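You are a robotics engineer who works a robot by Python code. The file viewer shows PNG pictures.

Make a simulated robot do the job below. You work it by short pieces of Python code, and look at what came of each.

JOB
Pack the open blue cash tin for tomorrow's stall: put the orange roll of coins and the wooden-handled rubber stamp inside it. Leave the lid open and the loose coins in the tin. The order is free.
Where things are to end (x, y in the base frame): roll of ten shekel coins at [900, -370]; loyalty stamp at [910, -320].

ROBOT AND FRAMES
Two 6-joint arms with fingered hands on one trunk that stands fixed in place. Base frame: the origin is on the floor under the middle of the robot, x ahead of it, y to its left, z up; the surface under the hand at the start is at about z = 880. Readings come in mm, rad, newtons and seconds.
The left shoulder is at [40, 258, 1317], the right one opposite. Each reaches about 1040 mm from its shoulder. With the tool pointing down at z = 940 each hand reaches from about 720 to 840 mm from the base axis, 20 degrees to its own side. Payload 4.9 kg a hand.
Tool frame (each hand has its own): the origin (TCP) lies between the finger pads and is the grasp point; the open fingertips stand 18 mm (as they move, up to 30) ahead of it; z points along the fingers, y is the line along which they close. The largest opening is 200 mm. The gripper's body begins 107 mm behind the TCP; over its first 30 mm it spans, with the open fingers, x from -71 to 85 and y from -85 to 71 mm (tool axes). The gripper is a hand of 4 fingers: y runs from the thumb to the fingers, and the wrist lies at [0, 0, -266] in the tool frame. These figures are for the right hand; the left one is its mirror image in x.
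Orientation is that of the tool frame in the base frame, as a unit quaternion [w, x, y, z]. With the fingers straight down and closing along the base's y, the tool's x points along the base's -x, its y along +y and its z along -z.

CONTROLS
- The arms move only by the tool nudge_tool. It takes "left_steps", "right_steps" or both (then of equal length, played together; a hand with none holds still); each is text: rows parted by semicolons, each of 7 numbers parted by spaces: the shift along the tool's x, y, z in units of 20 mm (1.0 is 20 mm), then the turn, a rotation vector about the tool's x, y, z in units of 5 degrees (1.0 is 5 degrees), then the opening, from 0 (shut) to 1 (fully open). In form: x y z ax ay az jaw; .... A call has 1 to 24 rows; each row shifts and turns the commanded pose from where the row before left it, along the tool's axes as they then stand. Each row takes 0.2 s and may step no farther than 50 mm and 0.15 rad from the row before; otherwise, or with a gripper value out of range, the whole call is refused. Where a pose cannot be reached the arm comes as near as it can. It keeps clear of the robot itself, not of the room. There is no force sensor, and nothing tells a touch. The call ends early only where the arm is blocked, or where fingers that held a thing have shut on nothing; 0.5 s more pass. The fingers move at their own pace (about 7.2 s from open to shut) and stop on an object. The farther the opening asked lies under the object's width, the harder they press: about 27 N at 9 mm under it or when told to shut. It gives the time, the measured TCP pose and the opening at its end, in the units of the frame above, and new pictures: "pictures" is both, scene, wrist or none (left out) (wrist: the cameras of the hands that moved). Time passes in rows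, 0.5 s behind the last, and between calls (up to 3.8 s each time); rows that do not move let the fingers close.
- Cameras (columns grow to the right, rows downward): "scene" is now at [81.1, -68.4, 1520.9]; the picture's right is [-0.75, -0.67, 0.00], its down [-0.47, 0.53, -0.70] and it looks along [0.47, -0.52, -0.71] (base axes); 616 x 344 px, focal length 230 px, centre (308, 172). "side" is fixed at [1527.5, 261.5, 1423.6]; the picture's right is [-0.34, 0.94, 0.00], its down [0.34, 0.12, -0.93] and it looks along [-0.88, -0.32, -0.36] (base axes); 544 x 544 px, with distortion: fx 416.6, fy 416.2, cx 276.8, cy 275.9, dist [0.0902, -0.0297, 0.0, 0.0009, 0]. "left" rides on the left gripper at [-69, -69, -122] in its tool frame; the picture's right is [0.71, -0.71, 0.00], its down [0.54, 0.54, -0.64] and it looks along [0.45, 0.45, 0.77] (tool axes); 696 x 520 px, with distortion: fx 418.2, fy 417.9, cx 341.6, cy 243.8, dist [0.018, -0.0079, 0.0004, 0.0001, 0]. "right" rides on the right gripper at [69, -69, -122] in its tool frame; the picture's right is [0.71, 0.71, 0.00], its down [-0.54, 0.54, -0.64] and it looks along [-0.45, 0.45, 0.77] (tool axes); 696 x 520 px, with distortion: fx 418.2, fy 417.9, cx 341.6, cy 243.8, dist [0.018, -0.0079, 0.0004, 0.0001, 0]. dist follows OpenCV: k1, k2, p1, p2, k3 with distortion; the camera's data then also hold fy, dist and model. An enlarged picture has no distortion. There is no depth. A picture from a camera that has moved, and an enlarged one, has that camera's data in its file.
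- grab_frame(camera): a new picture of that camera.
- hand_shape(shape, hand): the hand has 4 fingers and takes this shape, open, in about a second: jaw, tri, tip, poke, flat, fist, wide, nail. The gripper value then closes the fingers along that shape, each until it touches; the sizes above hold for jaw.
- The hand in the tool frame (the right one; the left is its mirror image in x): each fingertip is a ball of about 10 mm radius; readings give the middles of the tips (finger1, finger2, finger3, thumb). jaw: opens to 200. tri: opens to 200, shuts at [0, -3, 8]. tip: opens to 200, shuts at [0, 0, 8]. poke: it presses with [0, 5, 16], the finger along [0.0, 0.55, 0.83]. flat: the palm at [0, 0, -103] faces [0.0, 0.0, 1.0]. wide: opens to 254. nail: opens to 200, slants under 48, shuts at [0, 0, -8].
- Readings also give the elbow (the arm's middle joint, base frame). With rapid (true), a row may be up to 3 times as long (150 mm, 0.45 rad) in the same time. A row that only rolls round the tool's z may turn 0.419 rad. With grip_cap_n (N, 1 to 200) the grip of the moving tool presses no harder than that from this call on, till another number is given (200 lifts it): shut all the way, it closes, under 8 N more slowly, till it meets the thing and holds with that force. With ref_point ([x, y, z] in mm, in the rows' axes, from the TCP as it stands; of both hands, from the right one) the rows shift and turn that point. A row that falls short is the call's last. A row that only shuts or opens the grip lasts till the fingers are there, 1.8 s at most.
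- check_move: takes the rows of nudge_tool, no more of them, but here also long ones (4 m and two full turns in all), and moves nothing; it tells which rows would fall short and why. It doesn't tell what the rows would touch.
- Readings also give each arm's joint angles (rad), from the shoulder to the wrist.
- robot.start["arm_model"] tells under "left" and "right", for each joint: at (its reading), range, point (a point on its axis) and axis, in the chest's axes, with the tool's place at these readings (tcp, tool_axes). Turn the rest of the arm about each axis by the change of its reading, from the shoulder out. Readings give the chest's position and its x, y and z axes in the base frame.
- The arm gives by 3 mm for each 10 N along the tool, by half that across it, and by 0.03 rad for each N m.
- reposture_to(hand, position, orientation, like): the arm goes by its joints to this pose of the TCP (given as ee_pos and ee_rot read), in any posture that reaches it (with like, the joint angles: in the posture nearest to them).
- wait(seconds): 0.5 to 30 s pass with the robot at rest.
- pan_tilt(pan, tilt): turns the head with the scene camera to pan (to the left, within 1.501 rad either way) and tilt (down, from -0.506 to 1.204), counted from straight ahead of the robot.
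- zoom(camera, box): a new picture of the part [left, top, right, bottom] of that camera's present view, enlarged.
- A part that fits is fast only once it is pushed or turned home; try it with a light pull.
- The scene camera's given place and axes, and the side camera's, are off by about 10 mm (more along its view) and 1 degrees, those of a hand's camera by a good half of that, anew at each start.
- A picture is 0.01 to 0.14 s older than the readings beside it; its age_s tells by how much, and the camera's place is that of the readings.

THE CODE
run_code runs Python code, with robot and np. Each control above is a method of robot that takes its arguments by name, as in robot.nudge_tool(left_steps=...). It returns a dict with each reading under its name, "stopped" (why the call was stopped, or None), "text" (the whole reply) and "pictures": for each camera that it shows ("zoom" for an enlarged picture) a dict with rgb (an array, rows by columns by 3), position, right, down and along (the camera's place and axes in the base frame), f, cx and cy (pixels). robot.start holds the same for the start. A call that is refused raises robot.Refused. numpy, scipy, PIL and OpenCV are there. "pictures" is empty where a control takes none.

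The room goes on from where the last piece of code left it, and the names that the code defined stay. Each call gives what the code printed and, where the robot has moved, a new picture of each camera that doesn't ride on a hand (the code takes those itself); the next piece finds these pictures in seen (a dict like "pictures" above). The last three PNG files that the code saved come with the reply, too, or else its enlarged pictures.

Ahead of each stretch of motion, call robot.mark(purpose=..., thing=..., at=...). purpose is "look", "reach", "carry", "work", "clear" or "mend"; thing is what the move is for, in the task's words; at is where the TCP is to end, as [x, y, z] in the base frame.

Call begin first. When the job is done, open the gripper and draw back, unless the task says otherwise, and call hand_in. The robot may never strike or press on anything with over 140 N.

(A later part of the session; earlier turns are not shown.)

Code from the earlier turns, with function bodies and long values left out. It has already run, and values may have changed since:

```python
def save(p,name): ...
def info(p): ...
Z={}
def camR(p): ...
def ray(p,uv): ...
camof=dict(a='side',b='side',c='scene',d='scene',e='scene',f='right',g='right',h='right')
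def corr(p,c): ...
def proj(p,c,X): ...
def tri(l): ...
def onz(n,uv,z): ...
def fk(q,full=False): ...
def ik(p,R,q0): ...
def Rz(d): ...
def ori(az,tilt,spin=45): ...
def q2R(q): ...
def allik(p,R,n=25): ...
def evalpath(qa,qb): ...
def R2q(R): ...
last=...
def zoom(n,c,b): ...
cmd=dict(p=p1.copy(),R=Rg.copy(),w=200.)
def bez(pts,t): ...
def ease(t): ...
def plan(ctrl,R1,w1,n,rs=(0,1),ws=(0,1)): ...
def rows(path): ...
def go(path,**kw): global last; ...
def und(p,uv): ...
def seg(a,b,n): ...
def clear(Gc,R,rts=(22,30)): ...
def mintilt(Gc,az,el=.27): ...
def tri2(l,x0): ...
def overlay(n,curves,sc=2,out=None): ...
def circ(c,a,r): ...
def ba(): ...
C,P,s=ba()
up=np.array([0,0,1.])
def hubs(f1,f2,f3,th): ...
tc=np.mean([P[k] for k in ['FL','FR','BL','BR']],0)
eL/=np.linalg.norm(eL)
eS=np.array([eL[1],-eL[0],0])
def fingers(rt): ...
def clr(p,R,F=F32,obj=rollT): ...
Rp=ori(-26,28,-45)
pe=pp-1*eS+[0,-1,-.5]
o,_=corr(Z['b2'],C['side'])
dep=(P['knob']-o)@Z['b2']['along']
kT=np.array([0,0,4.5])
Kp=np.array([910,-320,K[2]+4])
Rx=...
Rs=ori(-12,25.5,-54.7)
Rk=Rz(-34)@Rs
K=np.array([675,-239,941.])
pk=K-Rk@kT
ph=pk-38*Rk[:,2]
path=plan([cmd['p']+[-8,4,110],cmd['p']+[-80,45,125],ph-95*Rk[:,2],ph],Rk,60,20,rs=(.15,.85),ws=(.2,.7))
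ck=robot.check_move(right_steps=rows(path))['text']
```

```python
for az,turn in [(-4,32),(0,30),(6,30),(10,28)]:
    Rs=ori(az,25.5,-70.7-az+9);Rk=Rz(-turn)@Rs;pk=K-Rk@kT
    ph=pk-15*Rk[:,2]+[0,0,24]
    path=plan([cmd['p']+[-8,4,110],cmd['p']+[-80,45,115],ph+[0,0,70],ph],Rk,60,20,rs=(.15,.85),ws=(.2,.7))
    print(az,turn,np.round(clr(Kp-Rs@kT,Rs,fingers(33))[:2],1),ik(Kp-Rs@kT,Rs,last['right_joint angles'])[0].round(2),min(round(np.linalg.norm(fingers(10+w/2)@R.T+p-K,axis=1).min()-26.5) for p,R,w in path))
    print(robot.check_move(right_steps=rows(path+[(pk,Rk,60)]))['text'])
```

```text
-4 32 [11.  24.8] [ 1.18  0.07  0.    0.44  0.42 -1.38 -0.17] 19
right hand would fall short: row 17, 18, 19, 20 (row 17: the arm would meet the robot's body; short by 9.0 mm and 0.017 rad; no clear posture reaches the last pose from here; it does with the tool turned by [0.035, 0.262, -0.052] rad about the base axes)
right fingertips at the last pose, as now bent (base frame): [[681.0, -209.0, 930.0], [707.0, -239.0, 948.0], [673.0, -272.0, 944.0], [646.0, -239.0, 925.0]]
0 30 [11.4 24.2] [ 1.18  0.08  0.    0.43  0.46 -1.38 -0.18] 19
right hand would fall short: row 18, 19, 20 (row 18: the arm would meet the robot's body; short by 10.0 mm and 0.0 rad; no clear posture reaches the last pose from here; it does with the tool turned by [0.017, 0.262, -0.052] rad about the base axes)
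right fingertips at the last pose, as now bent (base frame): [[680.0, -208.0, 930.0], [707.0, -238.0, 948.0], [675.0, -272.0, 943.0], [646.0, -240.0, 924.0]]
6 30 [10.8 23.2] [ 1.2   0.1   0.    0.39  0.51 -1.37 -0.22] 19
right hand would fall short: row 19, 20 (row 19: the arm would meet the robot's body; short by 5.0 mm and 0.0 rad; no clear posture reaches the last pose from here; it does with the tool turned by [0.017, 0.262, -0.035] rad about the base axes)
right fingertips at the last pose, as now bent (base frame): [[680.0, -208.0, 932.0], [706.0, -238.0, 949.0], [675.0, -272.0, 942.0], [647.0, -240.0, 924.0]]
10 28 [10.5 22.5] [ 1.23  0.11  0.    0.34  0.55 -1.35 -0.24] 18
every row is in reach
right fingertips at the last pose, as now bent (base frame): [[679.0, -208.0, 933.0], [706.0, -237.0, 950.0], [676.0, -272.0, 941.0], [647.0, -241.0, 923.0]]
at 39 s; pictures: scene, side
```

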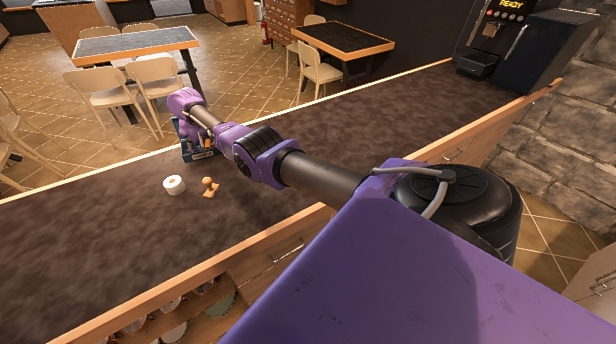

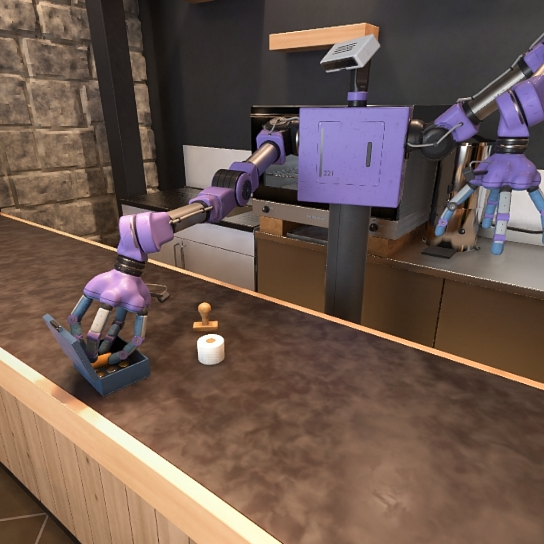

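```python
Rs=ori(13,26,-74.7);Rk=Rz(-28)@Rs;pk=K-Rk@kT
print(np.round(clr(Kp-Rs@kT,Rs,fingers(33))[:2],1),ik(Kp-Rs@kT,Rs,last['right_joint angles']))
ph=pk-13*Rk[:,2]+[0,0,22]
path=plan([cmd['p']+[-8,4,110],cmd['p']+[-80,45,115],ph+[0,0,70],ph],Rk,60,20,rs=(.15,.85),ws=(.2,.7))
print(min(round(np.linalg.norm(fingers(10+w/2)@R.T+p-K,axis=1).min()-26.5) for p,R,w in path),[round(min(clr(p,R,fingers(10+w/2))[:2])) for p,R,w in path[:8]])
ck=robot.check_move(right_steps=rows(path+[(pk,Rk,60)]))['text'];print(ck)
if 'every row is in reach' in ck:
    robot.mark(purpose='reach',thing='wooden-handled rubber stamp',at=[float(v) for v in pk.round(1)])
    r=go(path,pictures='wrist');zoom('s7','side',[55,300,165,410]);zoom('b7','side',[160,250,260,350]);zoom('t7','right',[140,0,560,320])
```

```text
[10.  22.1] (array([ 1.226,  0.117,  0.   ,  0.339,  0.58 , -1.347, -0.26 ]), np.float64(2.2735813471791175e-12))
16 [3, 12, 22, 33, 41, 50, 62, 76]
every row is in reach
right fingertips at the last pose, as now bent (base frame): [[679.0, -207.0, 933.0], [706.0, -237.0, 950.0], [677.0, -272.0, 941.0], [648.0, -240.0, 923.0]]
stopped None t 43.7 cmd [ 667.6 -237.   978.7] meas [670.6, -236.6, 978.3] roterr [-0.07  0.09  0.01]
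width 60.2 [[39.6, -0.1, 7.5], [0.2, 38.9, 7.3], [-40.1, 0.0, 8.3], [0.0, -39.4, 8.1]] [0.431, -0.166, 0.0, 1.806, 0.517, -2.241, 0.705] [226.0, -196.6, 995.2]
at 44 s; pictures: scene, side, s7.png, b7.png, t7.png
```

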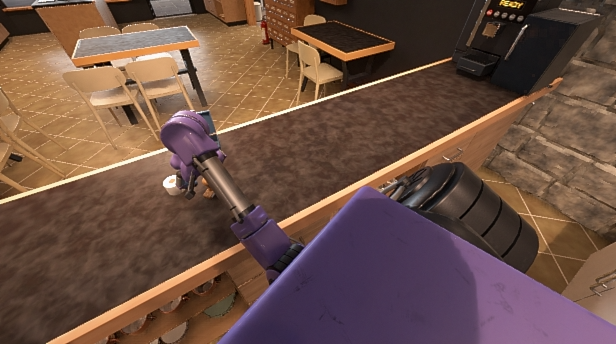

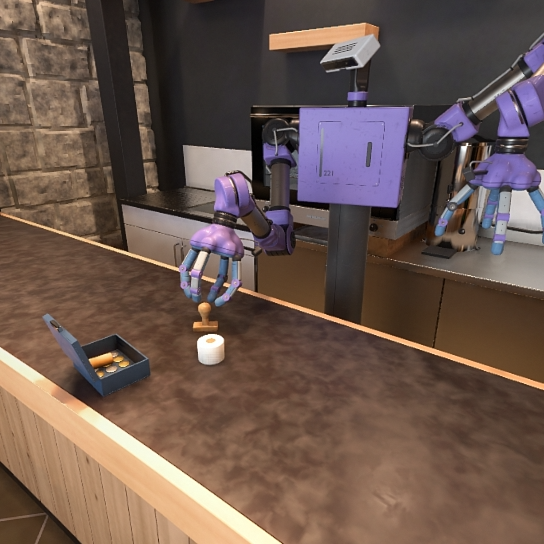

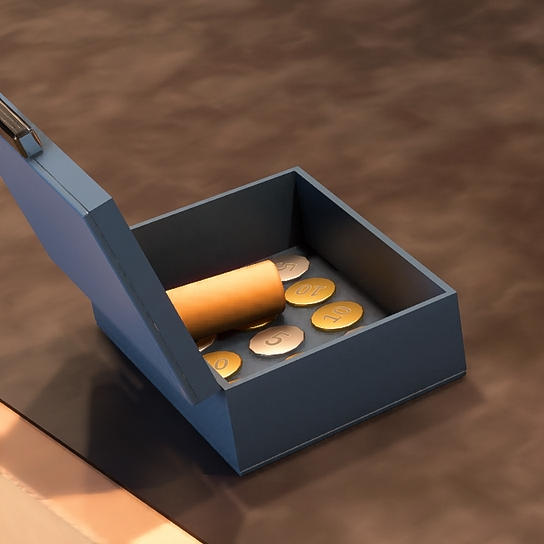

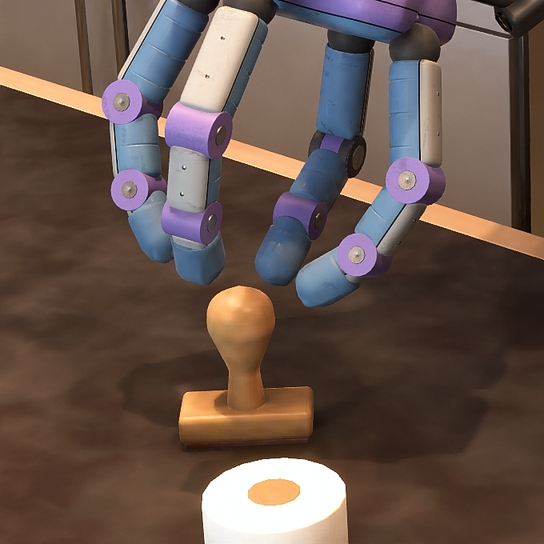

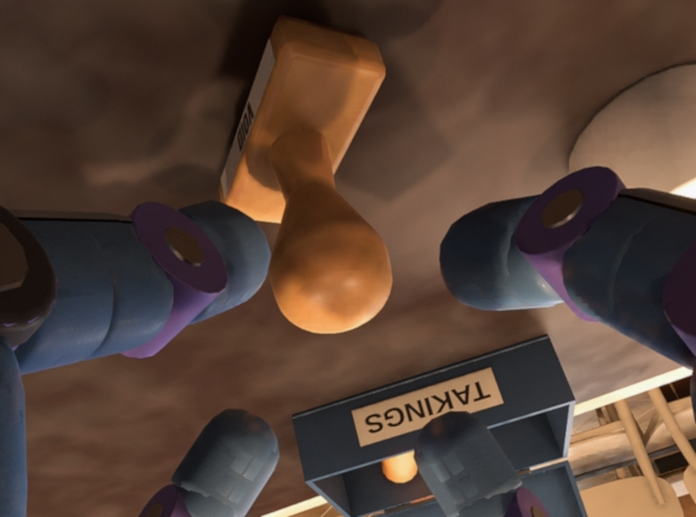

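```python
pm=np.array(last['right_ee_pos']);Rm=q2R(last['right_ee_rot']);T=[pm+Rm@np.array(t) for t in last['right_fingertips']]
print([proj(Z['b7'],C['side'],t).round() for t in T],[proj(Z['t7'],C['right'],t).round() for t in T])
print('knob',tri2([('t7',(331,274)),('b7',(240.5,319))],K),onz('t7',(331,274),941))
print('tin',[proj(Z['t7'],C['right'],P[k]).round() for k in ['FL','FR','FLb','FRb']])
a=onz('s7',(271,287),896.5);b=onz('t7',(399,466),896.5);b2=onz('s7',(180,313),896.5)
for v in (a,b,b2): print(v.round(1),round((v-tc)@eS,1),round((v-tc)@eL,1))
zoom('s8','side',[75,335,135,395]);zoom('t8','right',[310,230,450,340])
```

```text
[array([317., 279.]), array([202., 254.]), array([165., 237.]), array([277., 260.])] [array([487., 271.]), array([452., 456.]), array([241., 454.]), array([224., 267.])]
knob (array([ 676.669, -237.789,  940.594]), array([-0.2,  0.4,  0.5,  0.5])) [ 676.083 -237.358  941.   ]
tin [array([574., 400.]), array([304., 482.]), array([546., 335.]), array([291., 416.])]
[ 884.3 -358.   896.5] -10.4 -24.8
[ 931.1 -387.1  896.5] 44.4 -30.7
[ 914.7 -381.3  896.5] 27.2 -32.6
at 44 s; pictures: s8.png, t8.png
```

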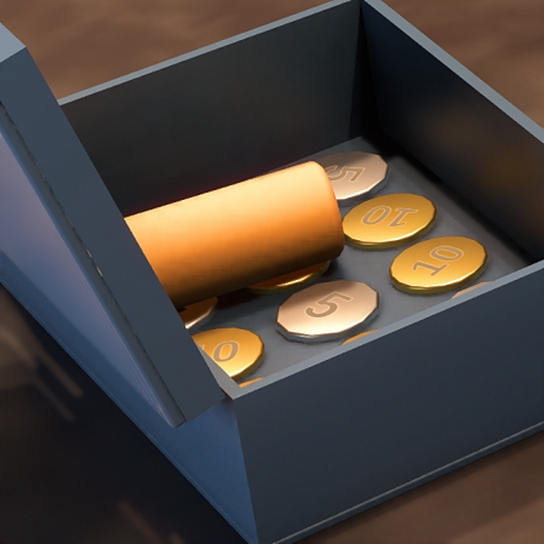

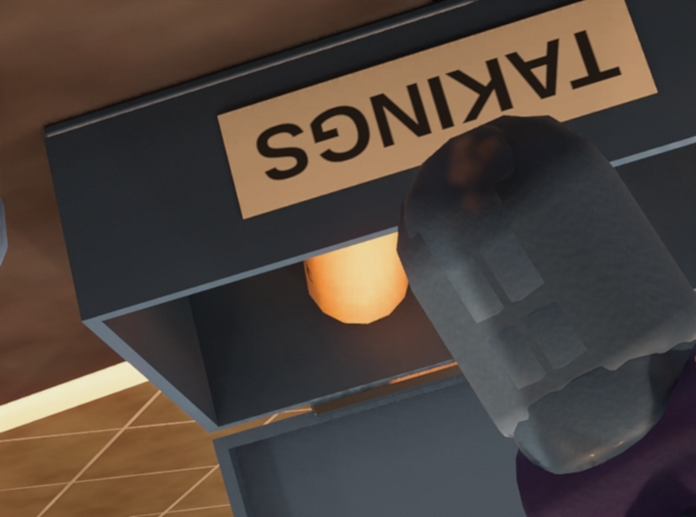

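```python
K=np.array([676.5,-237.7,941.]);pk=K-Rk@kT;print(pk)
pe=pk-[1.5,0.2,0]
r=go(plan([pe-14*Rk[:,2],pe],Rk,45,7),pictures='wrist');zoom('b8','side',[160,250,260,350]);zoom('t8','right',[200,60,500,320])
```

```text
[ 674.595 -237.189  945.045]
stopped None t 45.6 cmd [ 673.1 -237.4  945. ] meas [672.6, -236.9, 944.0] roterr [-0.11  0.1   0.17]
width 45.3 [[24.4, 0.1, 5.2], [-0.2, 24.7, 5.0], [-26.2, 0.0, 4.9], [0.8, -28.8, 6.2]] [0.394, -0.155, 0.0, 1.765, 0.459, -2.121, 0.649] [213.8, -200.2, 989.0]
at 46 s; pictures: scene, side, w.png, b8.png, t8.png
```

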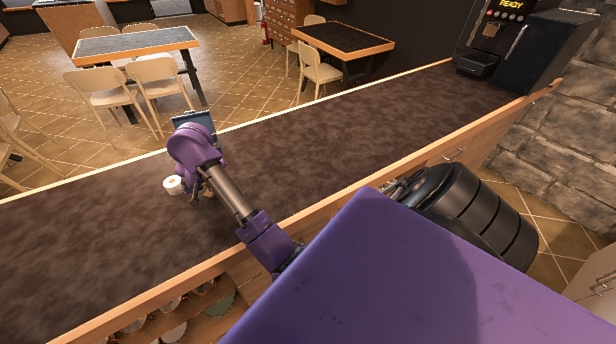

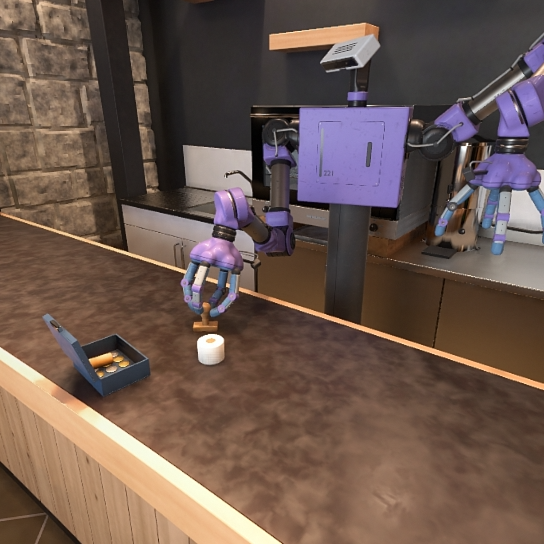

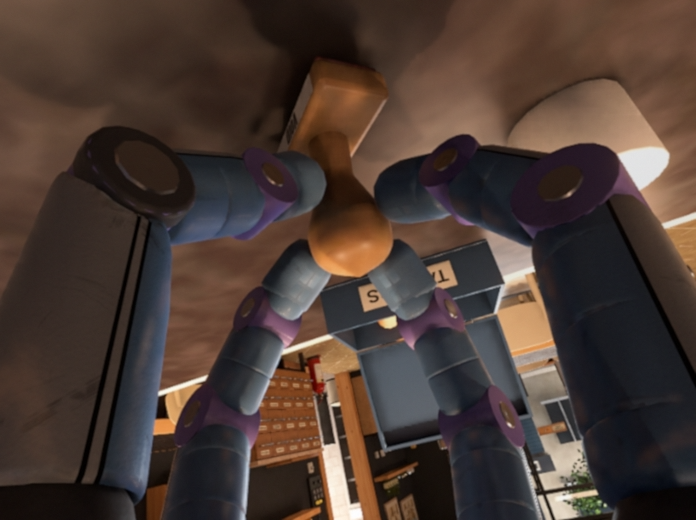

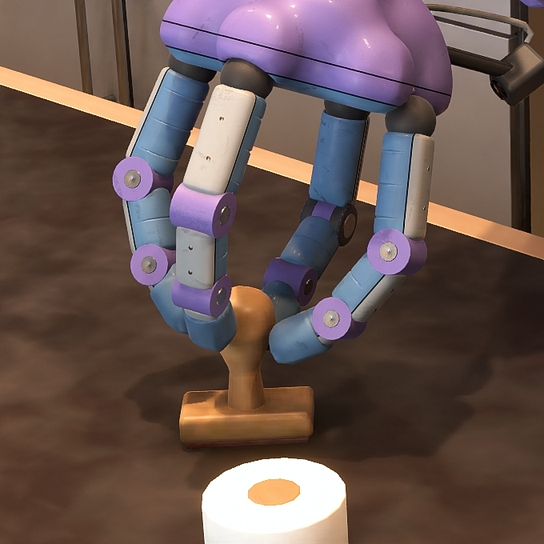

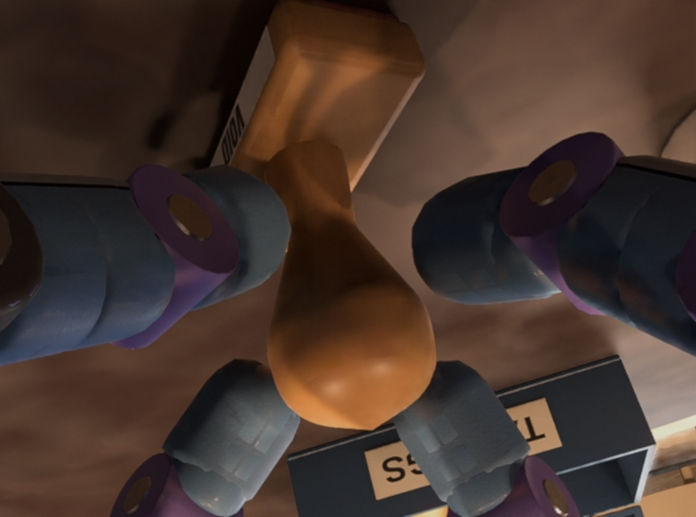

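```python
pe=cmd['p']+[1.8,-.2,.3]
r=go(plan([pe],Rk,37,2)+[(pe,Rk,w) for w in (33,29,26,26)],pictures='wrist');zoom('b8','side',[160,250,260,350]);zoom('t8','right',[200,40,500,320])
```

```text
stopped None t 47.5 cmd [ 674.9 -237.6  945.3] meas [676.2, -237.7, 943.2] roterr [-0.07  0.09  0.01]
width 37.9 [[21.4, 0.1, 6.0], [-0.8, 20.8, 4.5], [-21.6, -0.5, 5.4], [-0.4, -23.7, 6.5]] [0.401, -0.155, 0.0, 1.758, 0.456, -2.117, 0.649] [214.2, -198.8, 989.0]
at 48 s; pictures: scene, side, w.png, b8.png, t8.png
```

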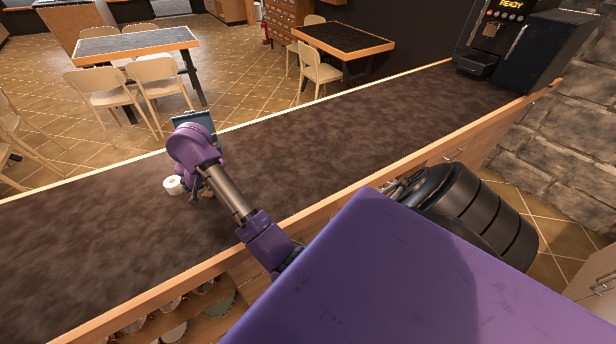

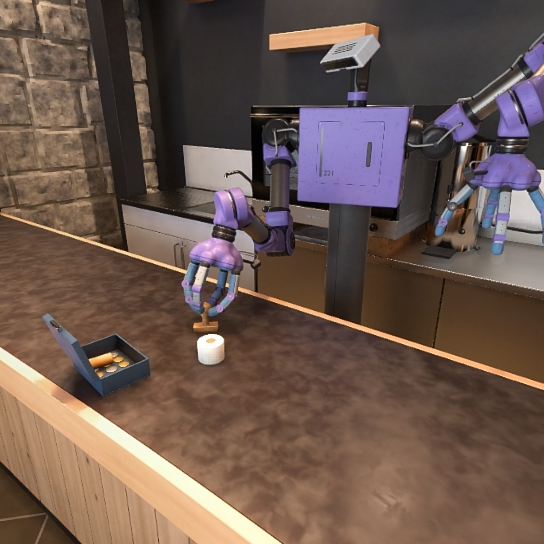

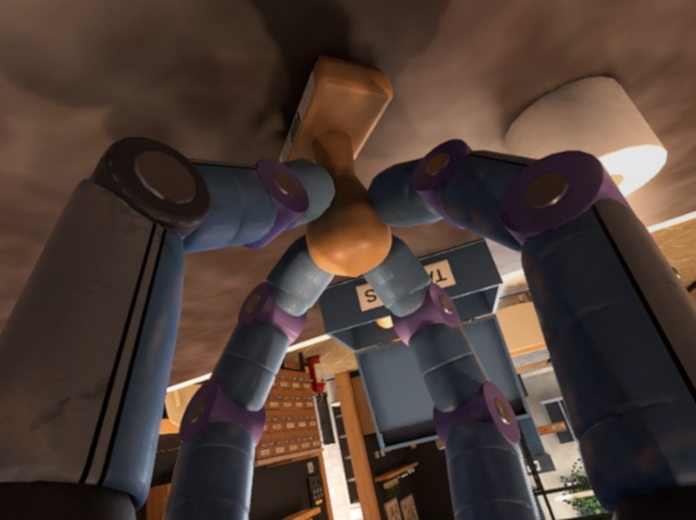

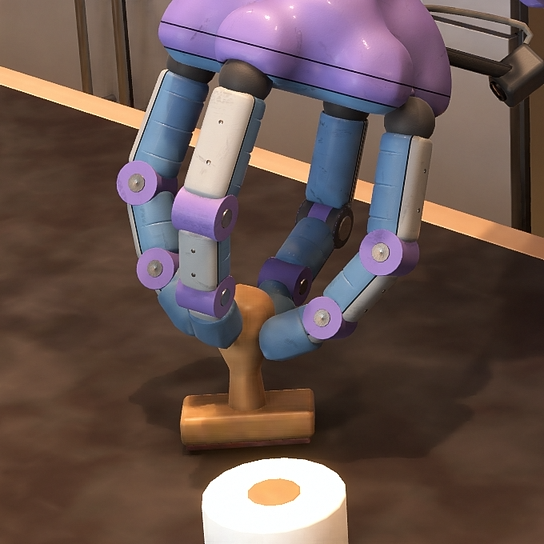

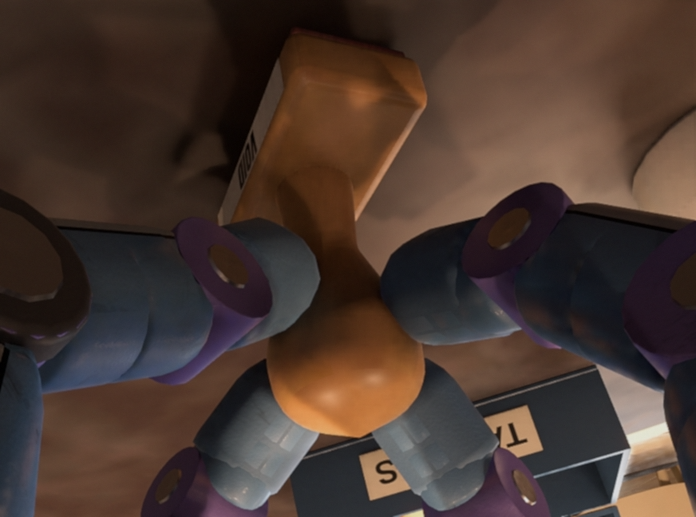

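```python
pgrasp=np.array(last['right_ee_pos']);Rgrasp=q2R(last['right_ee_rot'])
robot.mark(purpose='carry',thing='wooden-handled rubber stamp',at=[908.,-320.5,948.])
p0=cmd['p'].copy()
r=go([(p0+h*up,Rk,26) for h in (3,10,20,28)],pictures='wrist');zoom('b9','side',[160,250,260,350]);zoom('t9','right',[200,40,500,320])
```

```text
stopped None t 48.7 cmd [ 674.9 -237.6  973.3] meas [677.4, -237.8, 973.4] roterr [ 0.05 -0.06  0.21]
width 37.9 [[21.4, 0.1, 6.0], [0.6, 18.9, 4.1], [-21.6, -0.5, 5.4], [-0.4, -23.7, 6.5]] [0.44, -0.159, 0.0, 1.78, 0.508, -2.213, 0.696] [226.5, -198.5, 998.2]
at 49 s; pictures: scene, side, w.png, b9.png, t9.png
```

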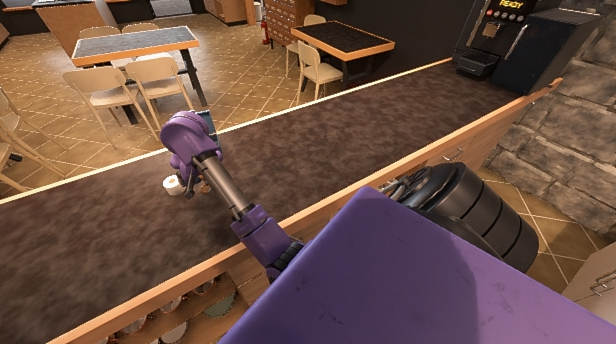

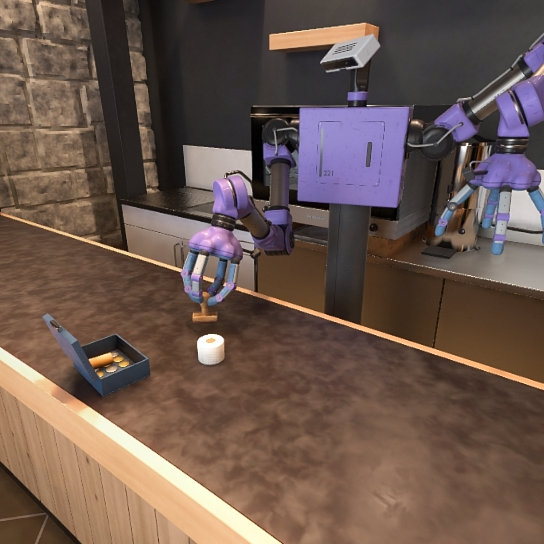

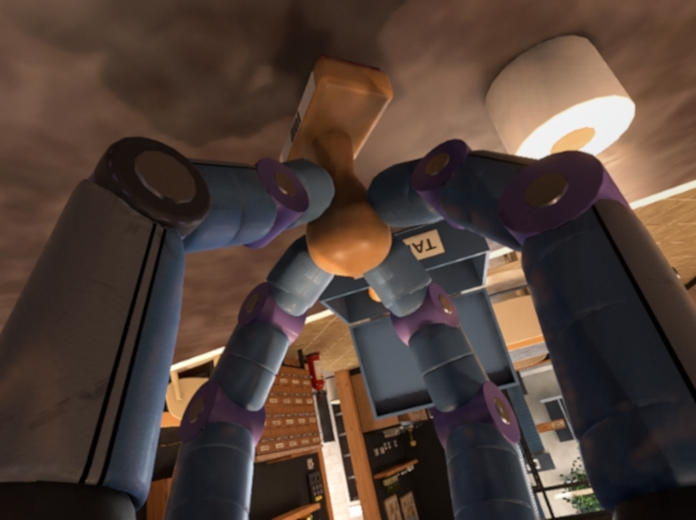

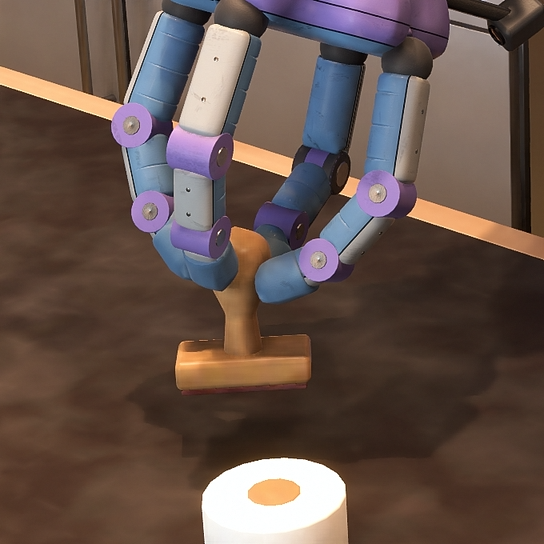

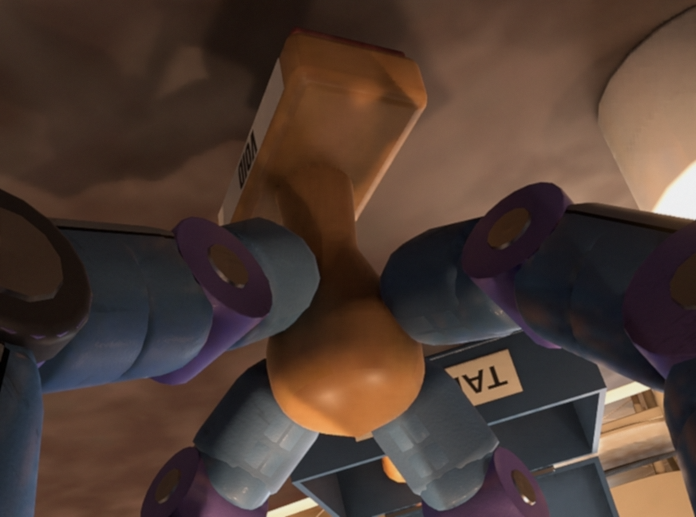

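```python
u=np.array([np.cos(np.radians(-63.5)),np.sin(np.radians(-63.5)),0]);v=np.array([-u[1],u[0],0]);b0=np.array([676.5,-237.7,880.])
cs=[b0+31.5*a*u+15.5*b*v for a,b in [(1,1),(1,-1),(-1,-1),(-1,1),(1,1)]]
stT=(np.vstack([seg(cs[i],cs[i+1],12)+[0,0,h] for h in (0,17) for i in range(4)])-pgrasp)@Rgrasp;bT=Rgrasp.T@(b0-pgrasp)
ps=np.array([910,-320,885.5])-Rs@bT;print(ps)
pa=ps+[0,0,52];pb=ps+[0,0,10]
path=plan([cmd['p']+[12,-3,50],pa+[-50,18,40],pa+[6,-2,40],pa,pb],Rs,26,22,rs=(.08,.65))
for p,R,w in path: print(p.round(),np.round(clr(p,R,fingers(24),stT),1))
ck=robot.check_move(right_steps=rows(path+[(ps,Rs,26)]))['text'];print(ck)
if 'every row is in reach' in ck and min(min(clr(p,R,fingers(24),stT)[:3]) for p,R,w in path)>8:
    robot.mark(purpose='carry',thing='wooden-handled rubber stamp',at=[float(v) for v in ps.round(1)])
    r=go(path,pictures='wrist');zoom('s9','side',[55,290,165,400]);zoom('v9','scene',[165,120,235,165])
```

```text
[ 909.689 -320.259  948.699]
[ 677. -238.  978.] [178.1 270.6 166.8 914.9]
[ 681. -239.  984.] [176.  268.2 162.3 921.1]
[ 689. -242.  991.] [171.3 262.6 154.1 928.2]
[ 701. -246.  999.] [163.4 252.9 141.9 935.7]
[ 717. -252. 1006.] [152.6 239.2 125.6 943. ]
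[ 738. -259. 1013.] [139.  222.1 106.2 949.8]
[ 761. -267. 1019.] [123.3 201.6  85.1 955.6]
[ 785. -276. 1023.] [109.2 177.6  64.9 960.2]
[ 810. -285. 1026.] [ 98.7 151.4  49.4 963.2]
[ 833. -293. 1028.] [ 90.9 125.4  43.2 964.4]
[ 854. -300. 1027.] [ 81.6 102.2  42.5 963.8]
[ 871. -306. 1025.] [ 75.7  82.5  40.1 961.3]
[ 885. -311. 1020.] [ 71.5  66.7  35.8 957.1]
[ 895. -315. 1015.] [ 67.6  54.7  30.  951.3]
[ 902. -317. 1008.] [ 63.1  46.5  23.  944.3]
[ 906. -319. 1000.] [ 57.7  41.1  16.4 936.4]
[ 908. -320.  991.] [ 51.5  38.   11.3 928.1]
[ 909. -320.  983.] [ 44.7  36.8  10.3 919.8]
[ 910. -320.  975.] [ 38.   35.5  10.6 912.1]
[ 910. -320.  968.] [ 32.   35.3  10.6 905.2]
[ 910. -320.  963.] [ 27.1  34.4  11.  899.6]
[ 910. -320.  959.] [ 23.5  31.8  10.6 895.5]
every row is in reach
right fingertips at the last pose, as now bent (base frame): [[903.0, -300.0, 940.0], [927.0, -311.0, 952.0], [923.0, -339.0, 945.0], [894.0, -330.0, 932.0]]
stopped None t 53.6 cmd [ 909.7 -320.3  958.7] meas [910.8, -320.6, 957.6] roterr [ 0.26 -0.01  0.15]
width 38.0 [[21.7, -1.3, 4.0], [0.6, 18.9, 4.1], [-22.2, -0.5, 5.3], [-0.4, -23.7, 6.5]] [1.25, 0.117, 0.0, 0.316, 0.583, -1.347, -0.262] [398.5, -302.6, 1231.4]
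at 54 s; pictures: scene, side, w.png, s9.png, v9.png
```

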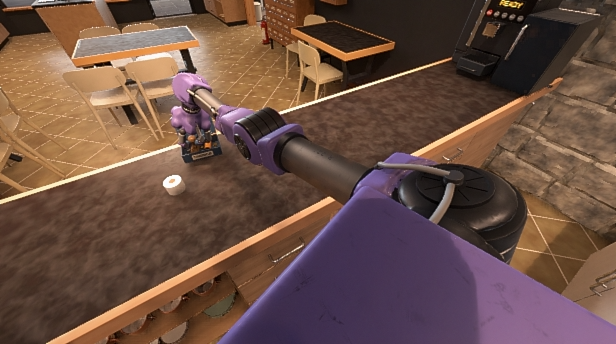

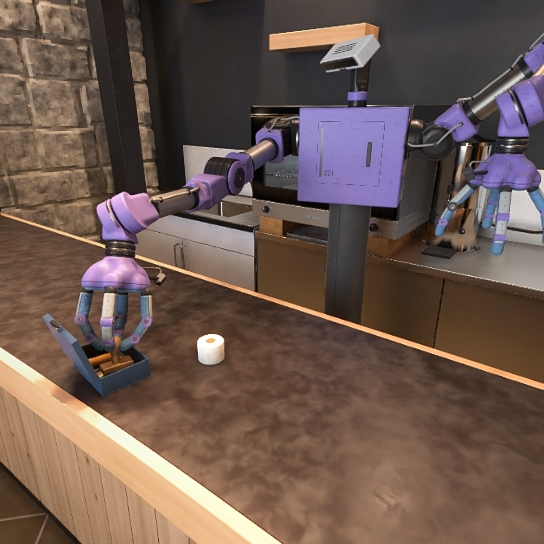

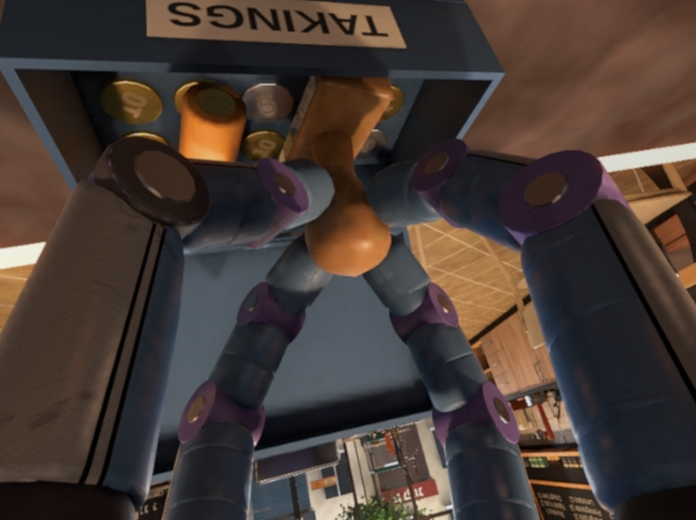

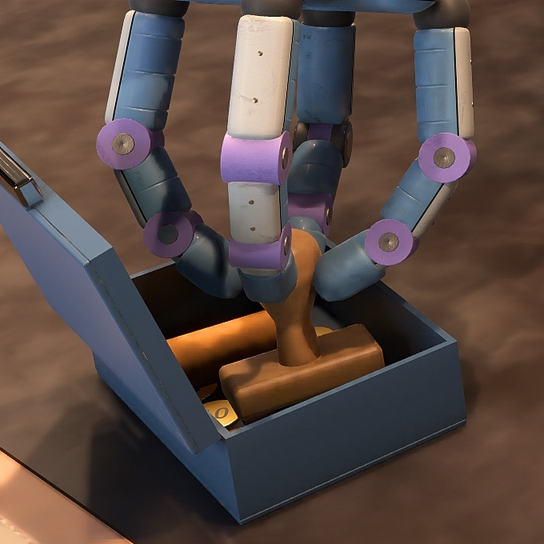

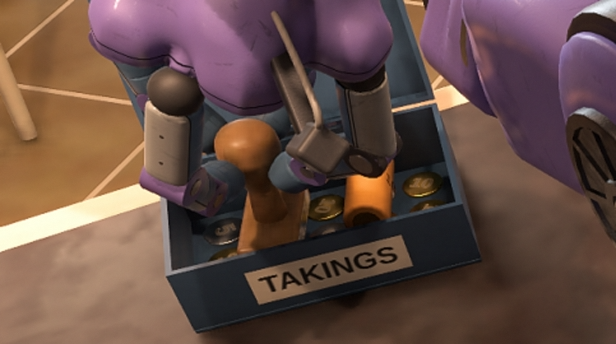

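```python
W=r['pictures']['right'];Z['w9']=W;camof['w9']='right'
coin,e=tri2([('v9',(323,207)),('w9',und(W,(264,145))),('j',(405,181))],[930,-350,885]);print('coin top',coin,e)
pe=ps+[-.7,.2,float(np.clip(coin[2]-885.5,-1.5,1))];print(np.round(clr(pe,Rs,fingers(35),stT),1))
r=go(plan([pe],Rs,26,4))
robot.mark(purpose='clear',thing='wooden-handled rubber stamp',at=[760.,-380.,1100.])
r=go([(pe,Rs,w) for w in (31,36,41,46,50)],pictures='wrist');zoom('s9','side',[55,290,165,400]);zoom('v10','scene',[165,120,235,165])
```

```text
coin top [ 930.51  -351.815  884.512] [ 1.  -0.2  1.5  1.8  1.4 -0.7]
[  8.2  19.6  10.5 884.5]
stopped None t 54.6 cmd [ 909.  -320.1  947.7] meas [910.4, -320.1, 948.4] roterr [ 0.2  -0.1   0.13]
width 38.2 [[21.9, -1.0, 5.2], [0.6, 18.9, 4.1], [-22.2, -0.5, 5.3], [-0.4, -23.7, 6.5]] [1.264, 0.117, 0.0, 0.265, 0.567, -1.3, -0.286] [404.1, -302.0, 1235.0]
stopped None t 56.6 cmd [ 909.  -320.1  947.7] meas [909.0, -320.4, 946.6] roterr [-0.11  0.24 -0.02]
width 46.9 [[26.6, -0.8, 4.8], [0.2, 25.8, 4.5], [-26.4, 0.1, 5.1], [1.1, -29.1, 6.2]] [1.262, 0.115, 0.0, 0.264, 0.56, -1.302, -0.283] [403.8, -299.8, 1236.8]
at 57 s; pictures: scene, side, w.png, s9.png, v10.png
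```

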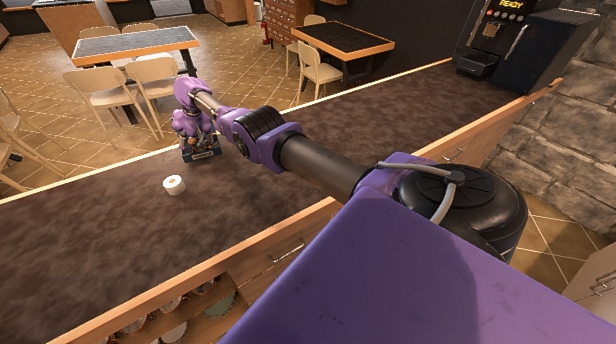

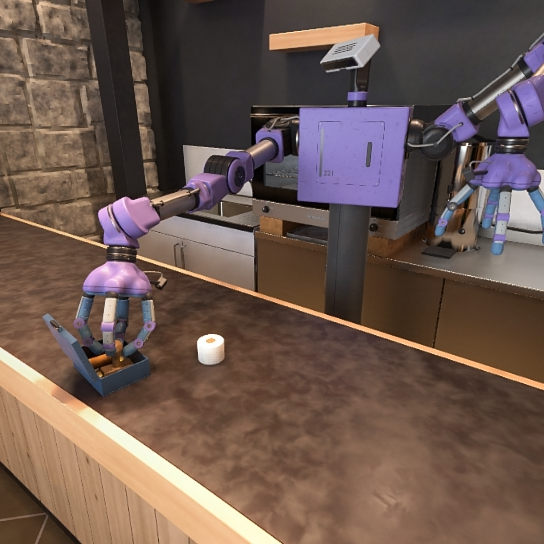

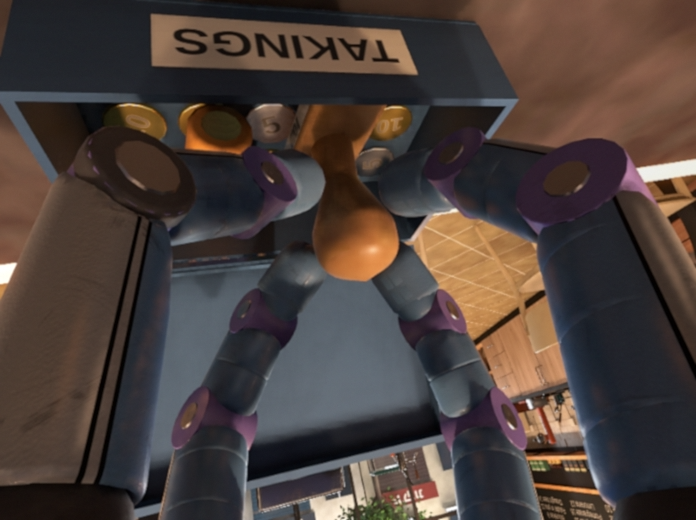

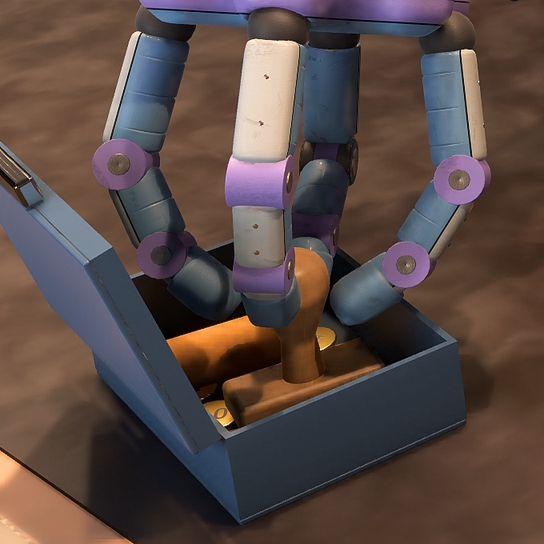

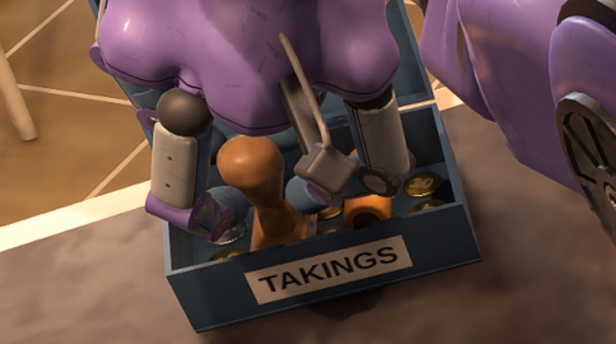

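```python
pu=pe-2*Rs[:,2];print(np.round(clr(pu,Rs,fingers(41))[:2],1))
r=go([(pe,Rs,55),(pe-Rs[:,2],Rs,60),(pu,Rs,63)])
rmin=min(np.hypot(t[0],t[1]) for t in r['right_fingertips'])
pend=np.array([760.,-400,1100]);Rend=ori(-5,24,-57)
path=plan([pu-45*Rs[:,2],pu-140*Rs[:,2],pend],Rend,160,20,rs=(.35,1))
Kn=np.array([910,-320,945.])
print([(round(min(clr(p,R,fingers(10+w/2))[:2])),round(np.linalg.norm(fingers(2+w/2)@R.T+p-Kn,axis=1).min()-26)) for p,R,w in path])
ck=robot.check_move(right_steps=rows(path))['text'];print(rmin,ck)
if rmin>31 and 'every row is in reach' in ck:
    robot.mark(purpose='clear',thing='wooden-handled rubber stamp',at=[float(v) for v in pend])
    r=go(path,pictures='wrist');zoom('sA','side',[30,275,170,415]);zoom('vA','scene',[155,105,255,170])
```

```text
[ 5.9 18. ]
stopped None t 58.1 cmd [ 908.1 -320.3  949.5] meas [909.6, -320.7, 948.0] roterr [-0.11  0.24 -0.02]
width 62.9 [[41.2, 0.0, 8.1], [0.6, 41.3, 7.8], [-39.6, -0.3, 8.1], [0.4, -40.8, 8.3]] [1.262, 0.115, 0.0, 0.271, 0.562, -1.309, -0.279] [403.8, -299.8, 1236.8]
[(6, 10), (7, 12), (9, 16), (11, 21), (16, 27), (23, 34), (33, 43), (40, 54), (47, 65), (54, 77), (62, 89), (72, 101), (83, 113), (96, 124), (109, 135), (122, 145), (135, 154), (143, 161), (148, 167), (152, 171)]
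39.60113634733226 every row is in reach
right fingertips at the last pose, as now bent (base frame): [[747.0, -364.0, 1082.0], [798.0, -381.0, 1105.0], [782.0, -435.0, 1100.0], [731.0, -420.0, 1078.0]]
stopped None t 62.5 cmd [ 760. -400. 1100.] meas [762.3, -400.0, 1098.9] roterr [-0.08  0.15  0.09]
width 158.3 [[89.8, -0.2, 7.3], [-0.3, 89.1, 8.0], [-89.6, 0.4, 8.7], [-0.4, -89.7, 8.2]] [0.859, 0.288, 0.0, 1.412, 1.122, -2.367, 0.33] [333.0, -360.3, 1108.6]
at 62 s; pictures: scene, side, w.png, sA.png, vA.png
```

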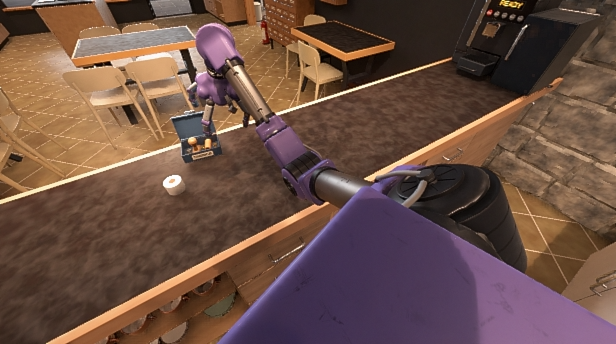

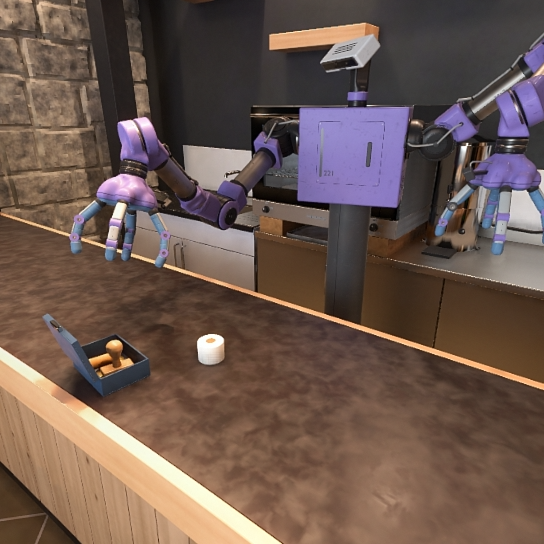

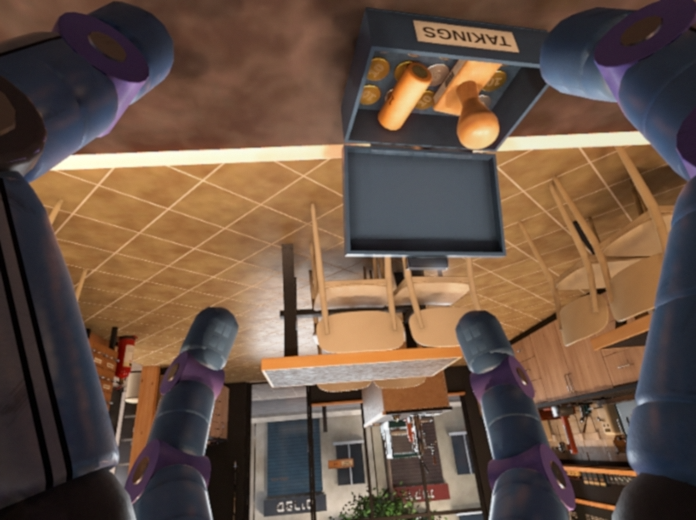

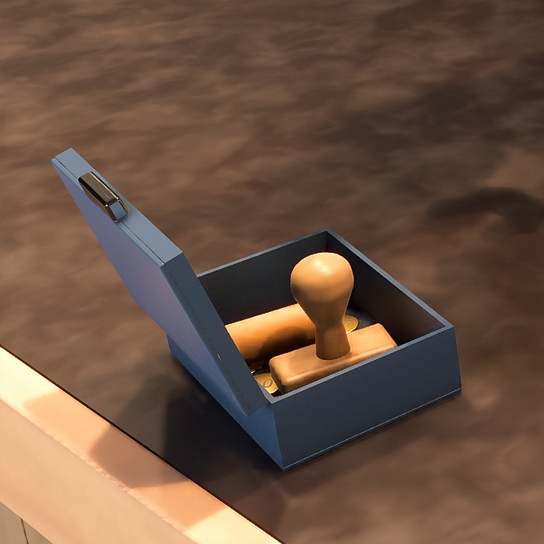

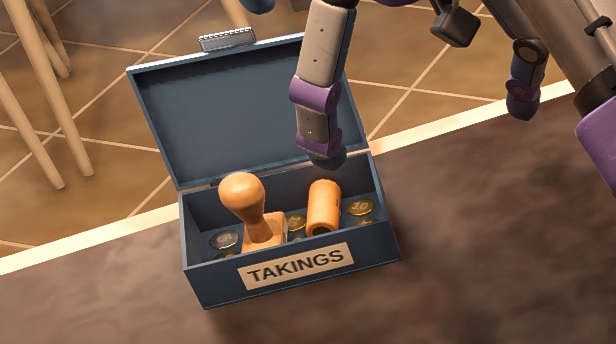

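```python
W=last['pictures']['right'];Z['wA']=W;camof['wA']='right'
print('stamp',tri2([('sA',(322,281)),('vA',(241,192)),('wA',und(W,(478,129)))],Kn))
a=onz('wA',und(W,(421,72)),896.5);b=onz('wA',und(W,(391,120)),896.5);print('roll',a,b,(a+b)/2,onz('vA',(321,230),896.5))
zoom('tA','right',[330,0,570,180])
```

```text
stamp (array([ 909.752, -318.266,  946.056]), array([0.6, 0.3, 1. , 0.6, 0.2, 1.8]))
roll [ 882.537 -353.462  896.5  ] [ 928.979 -385.507  896.5  ] [ 905.758 -369.484  896.5  ] [ 888.818 -356.385  896.5  ]
at 62 s; pictures: tA.png
```

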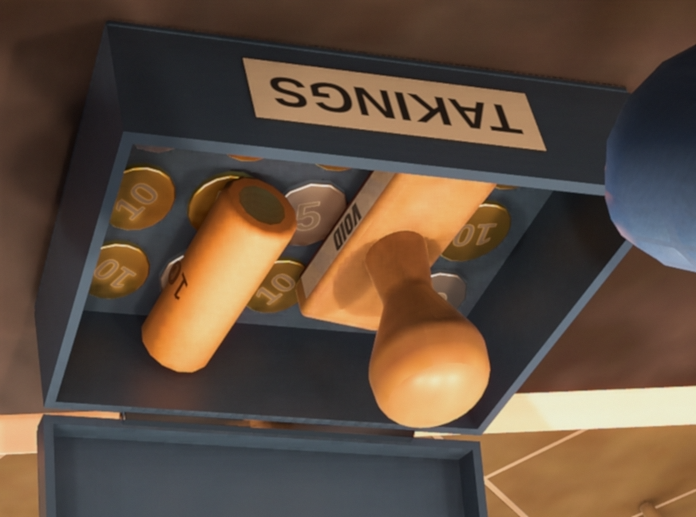

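Request:
hand_in()

```text
Handed in.
```

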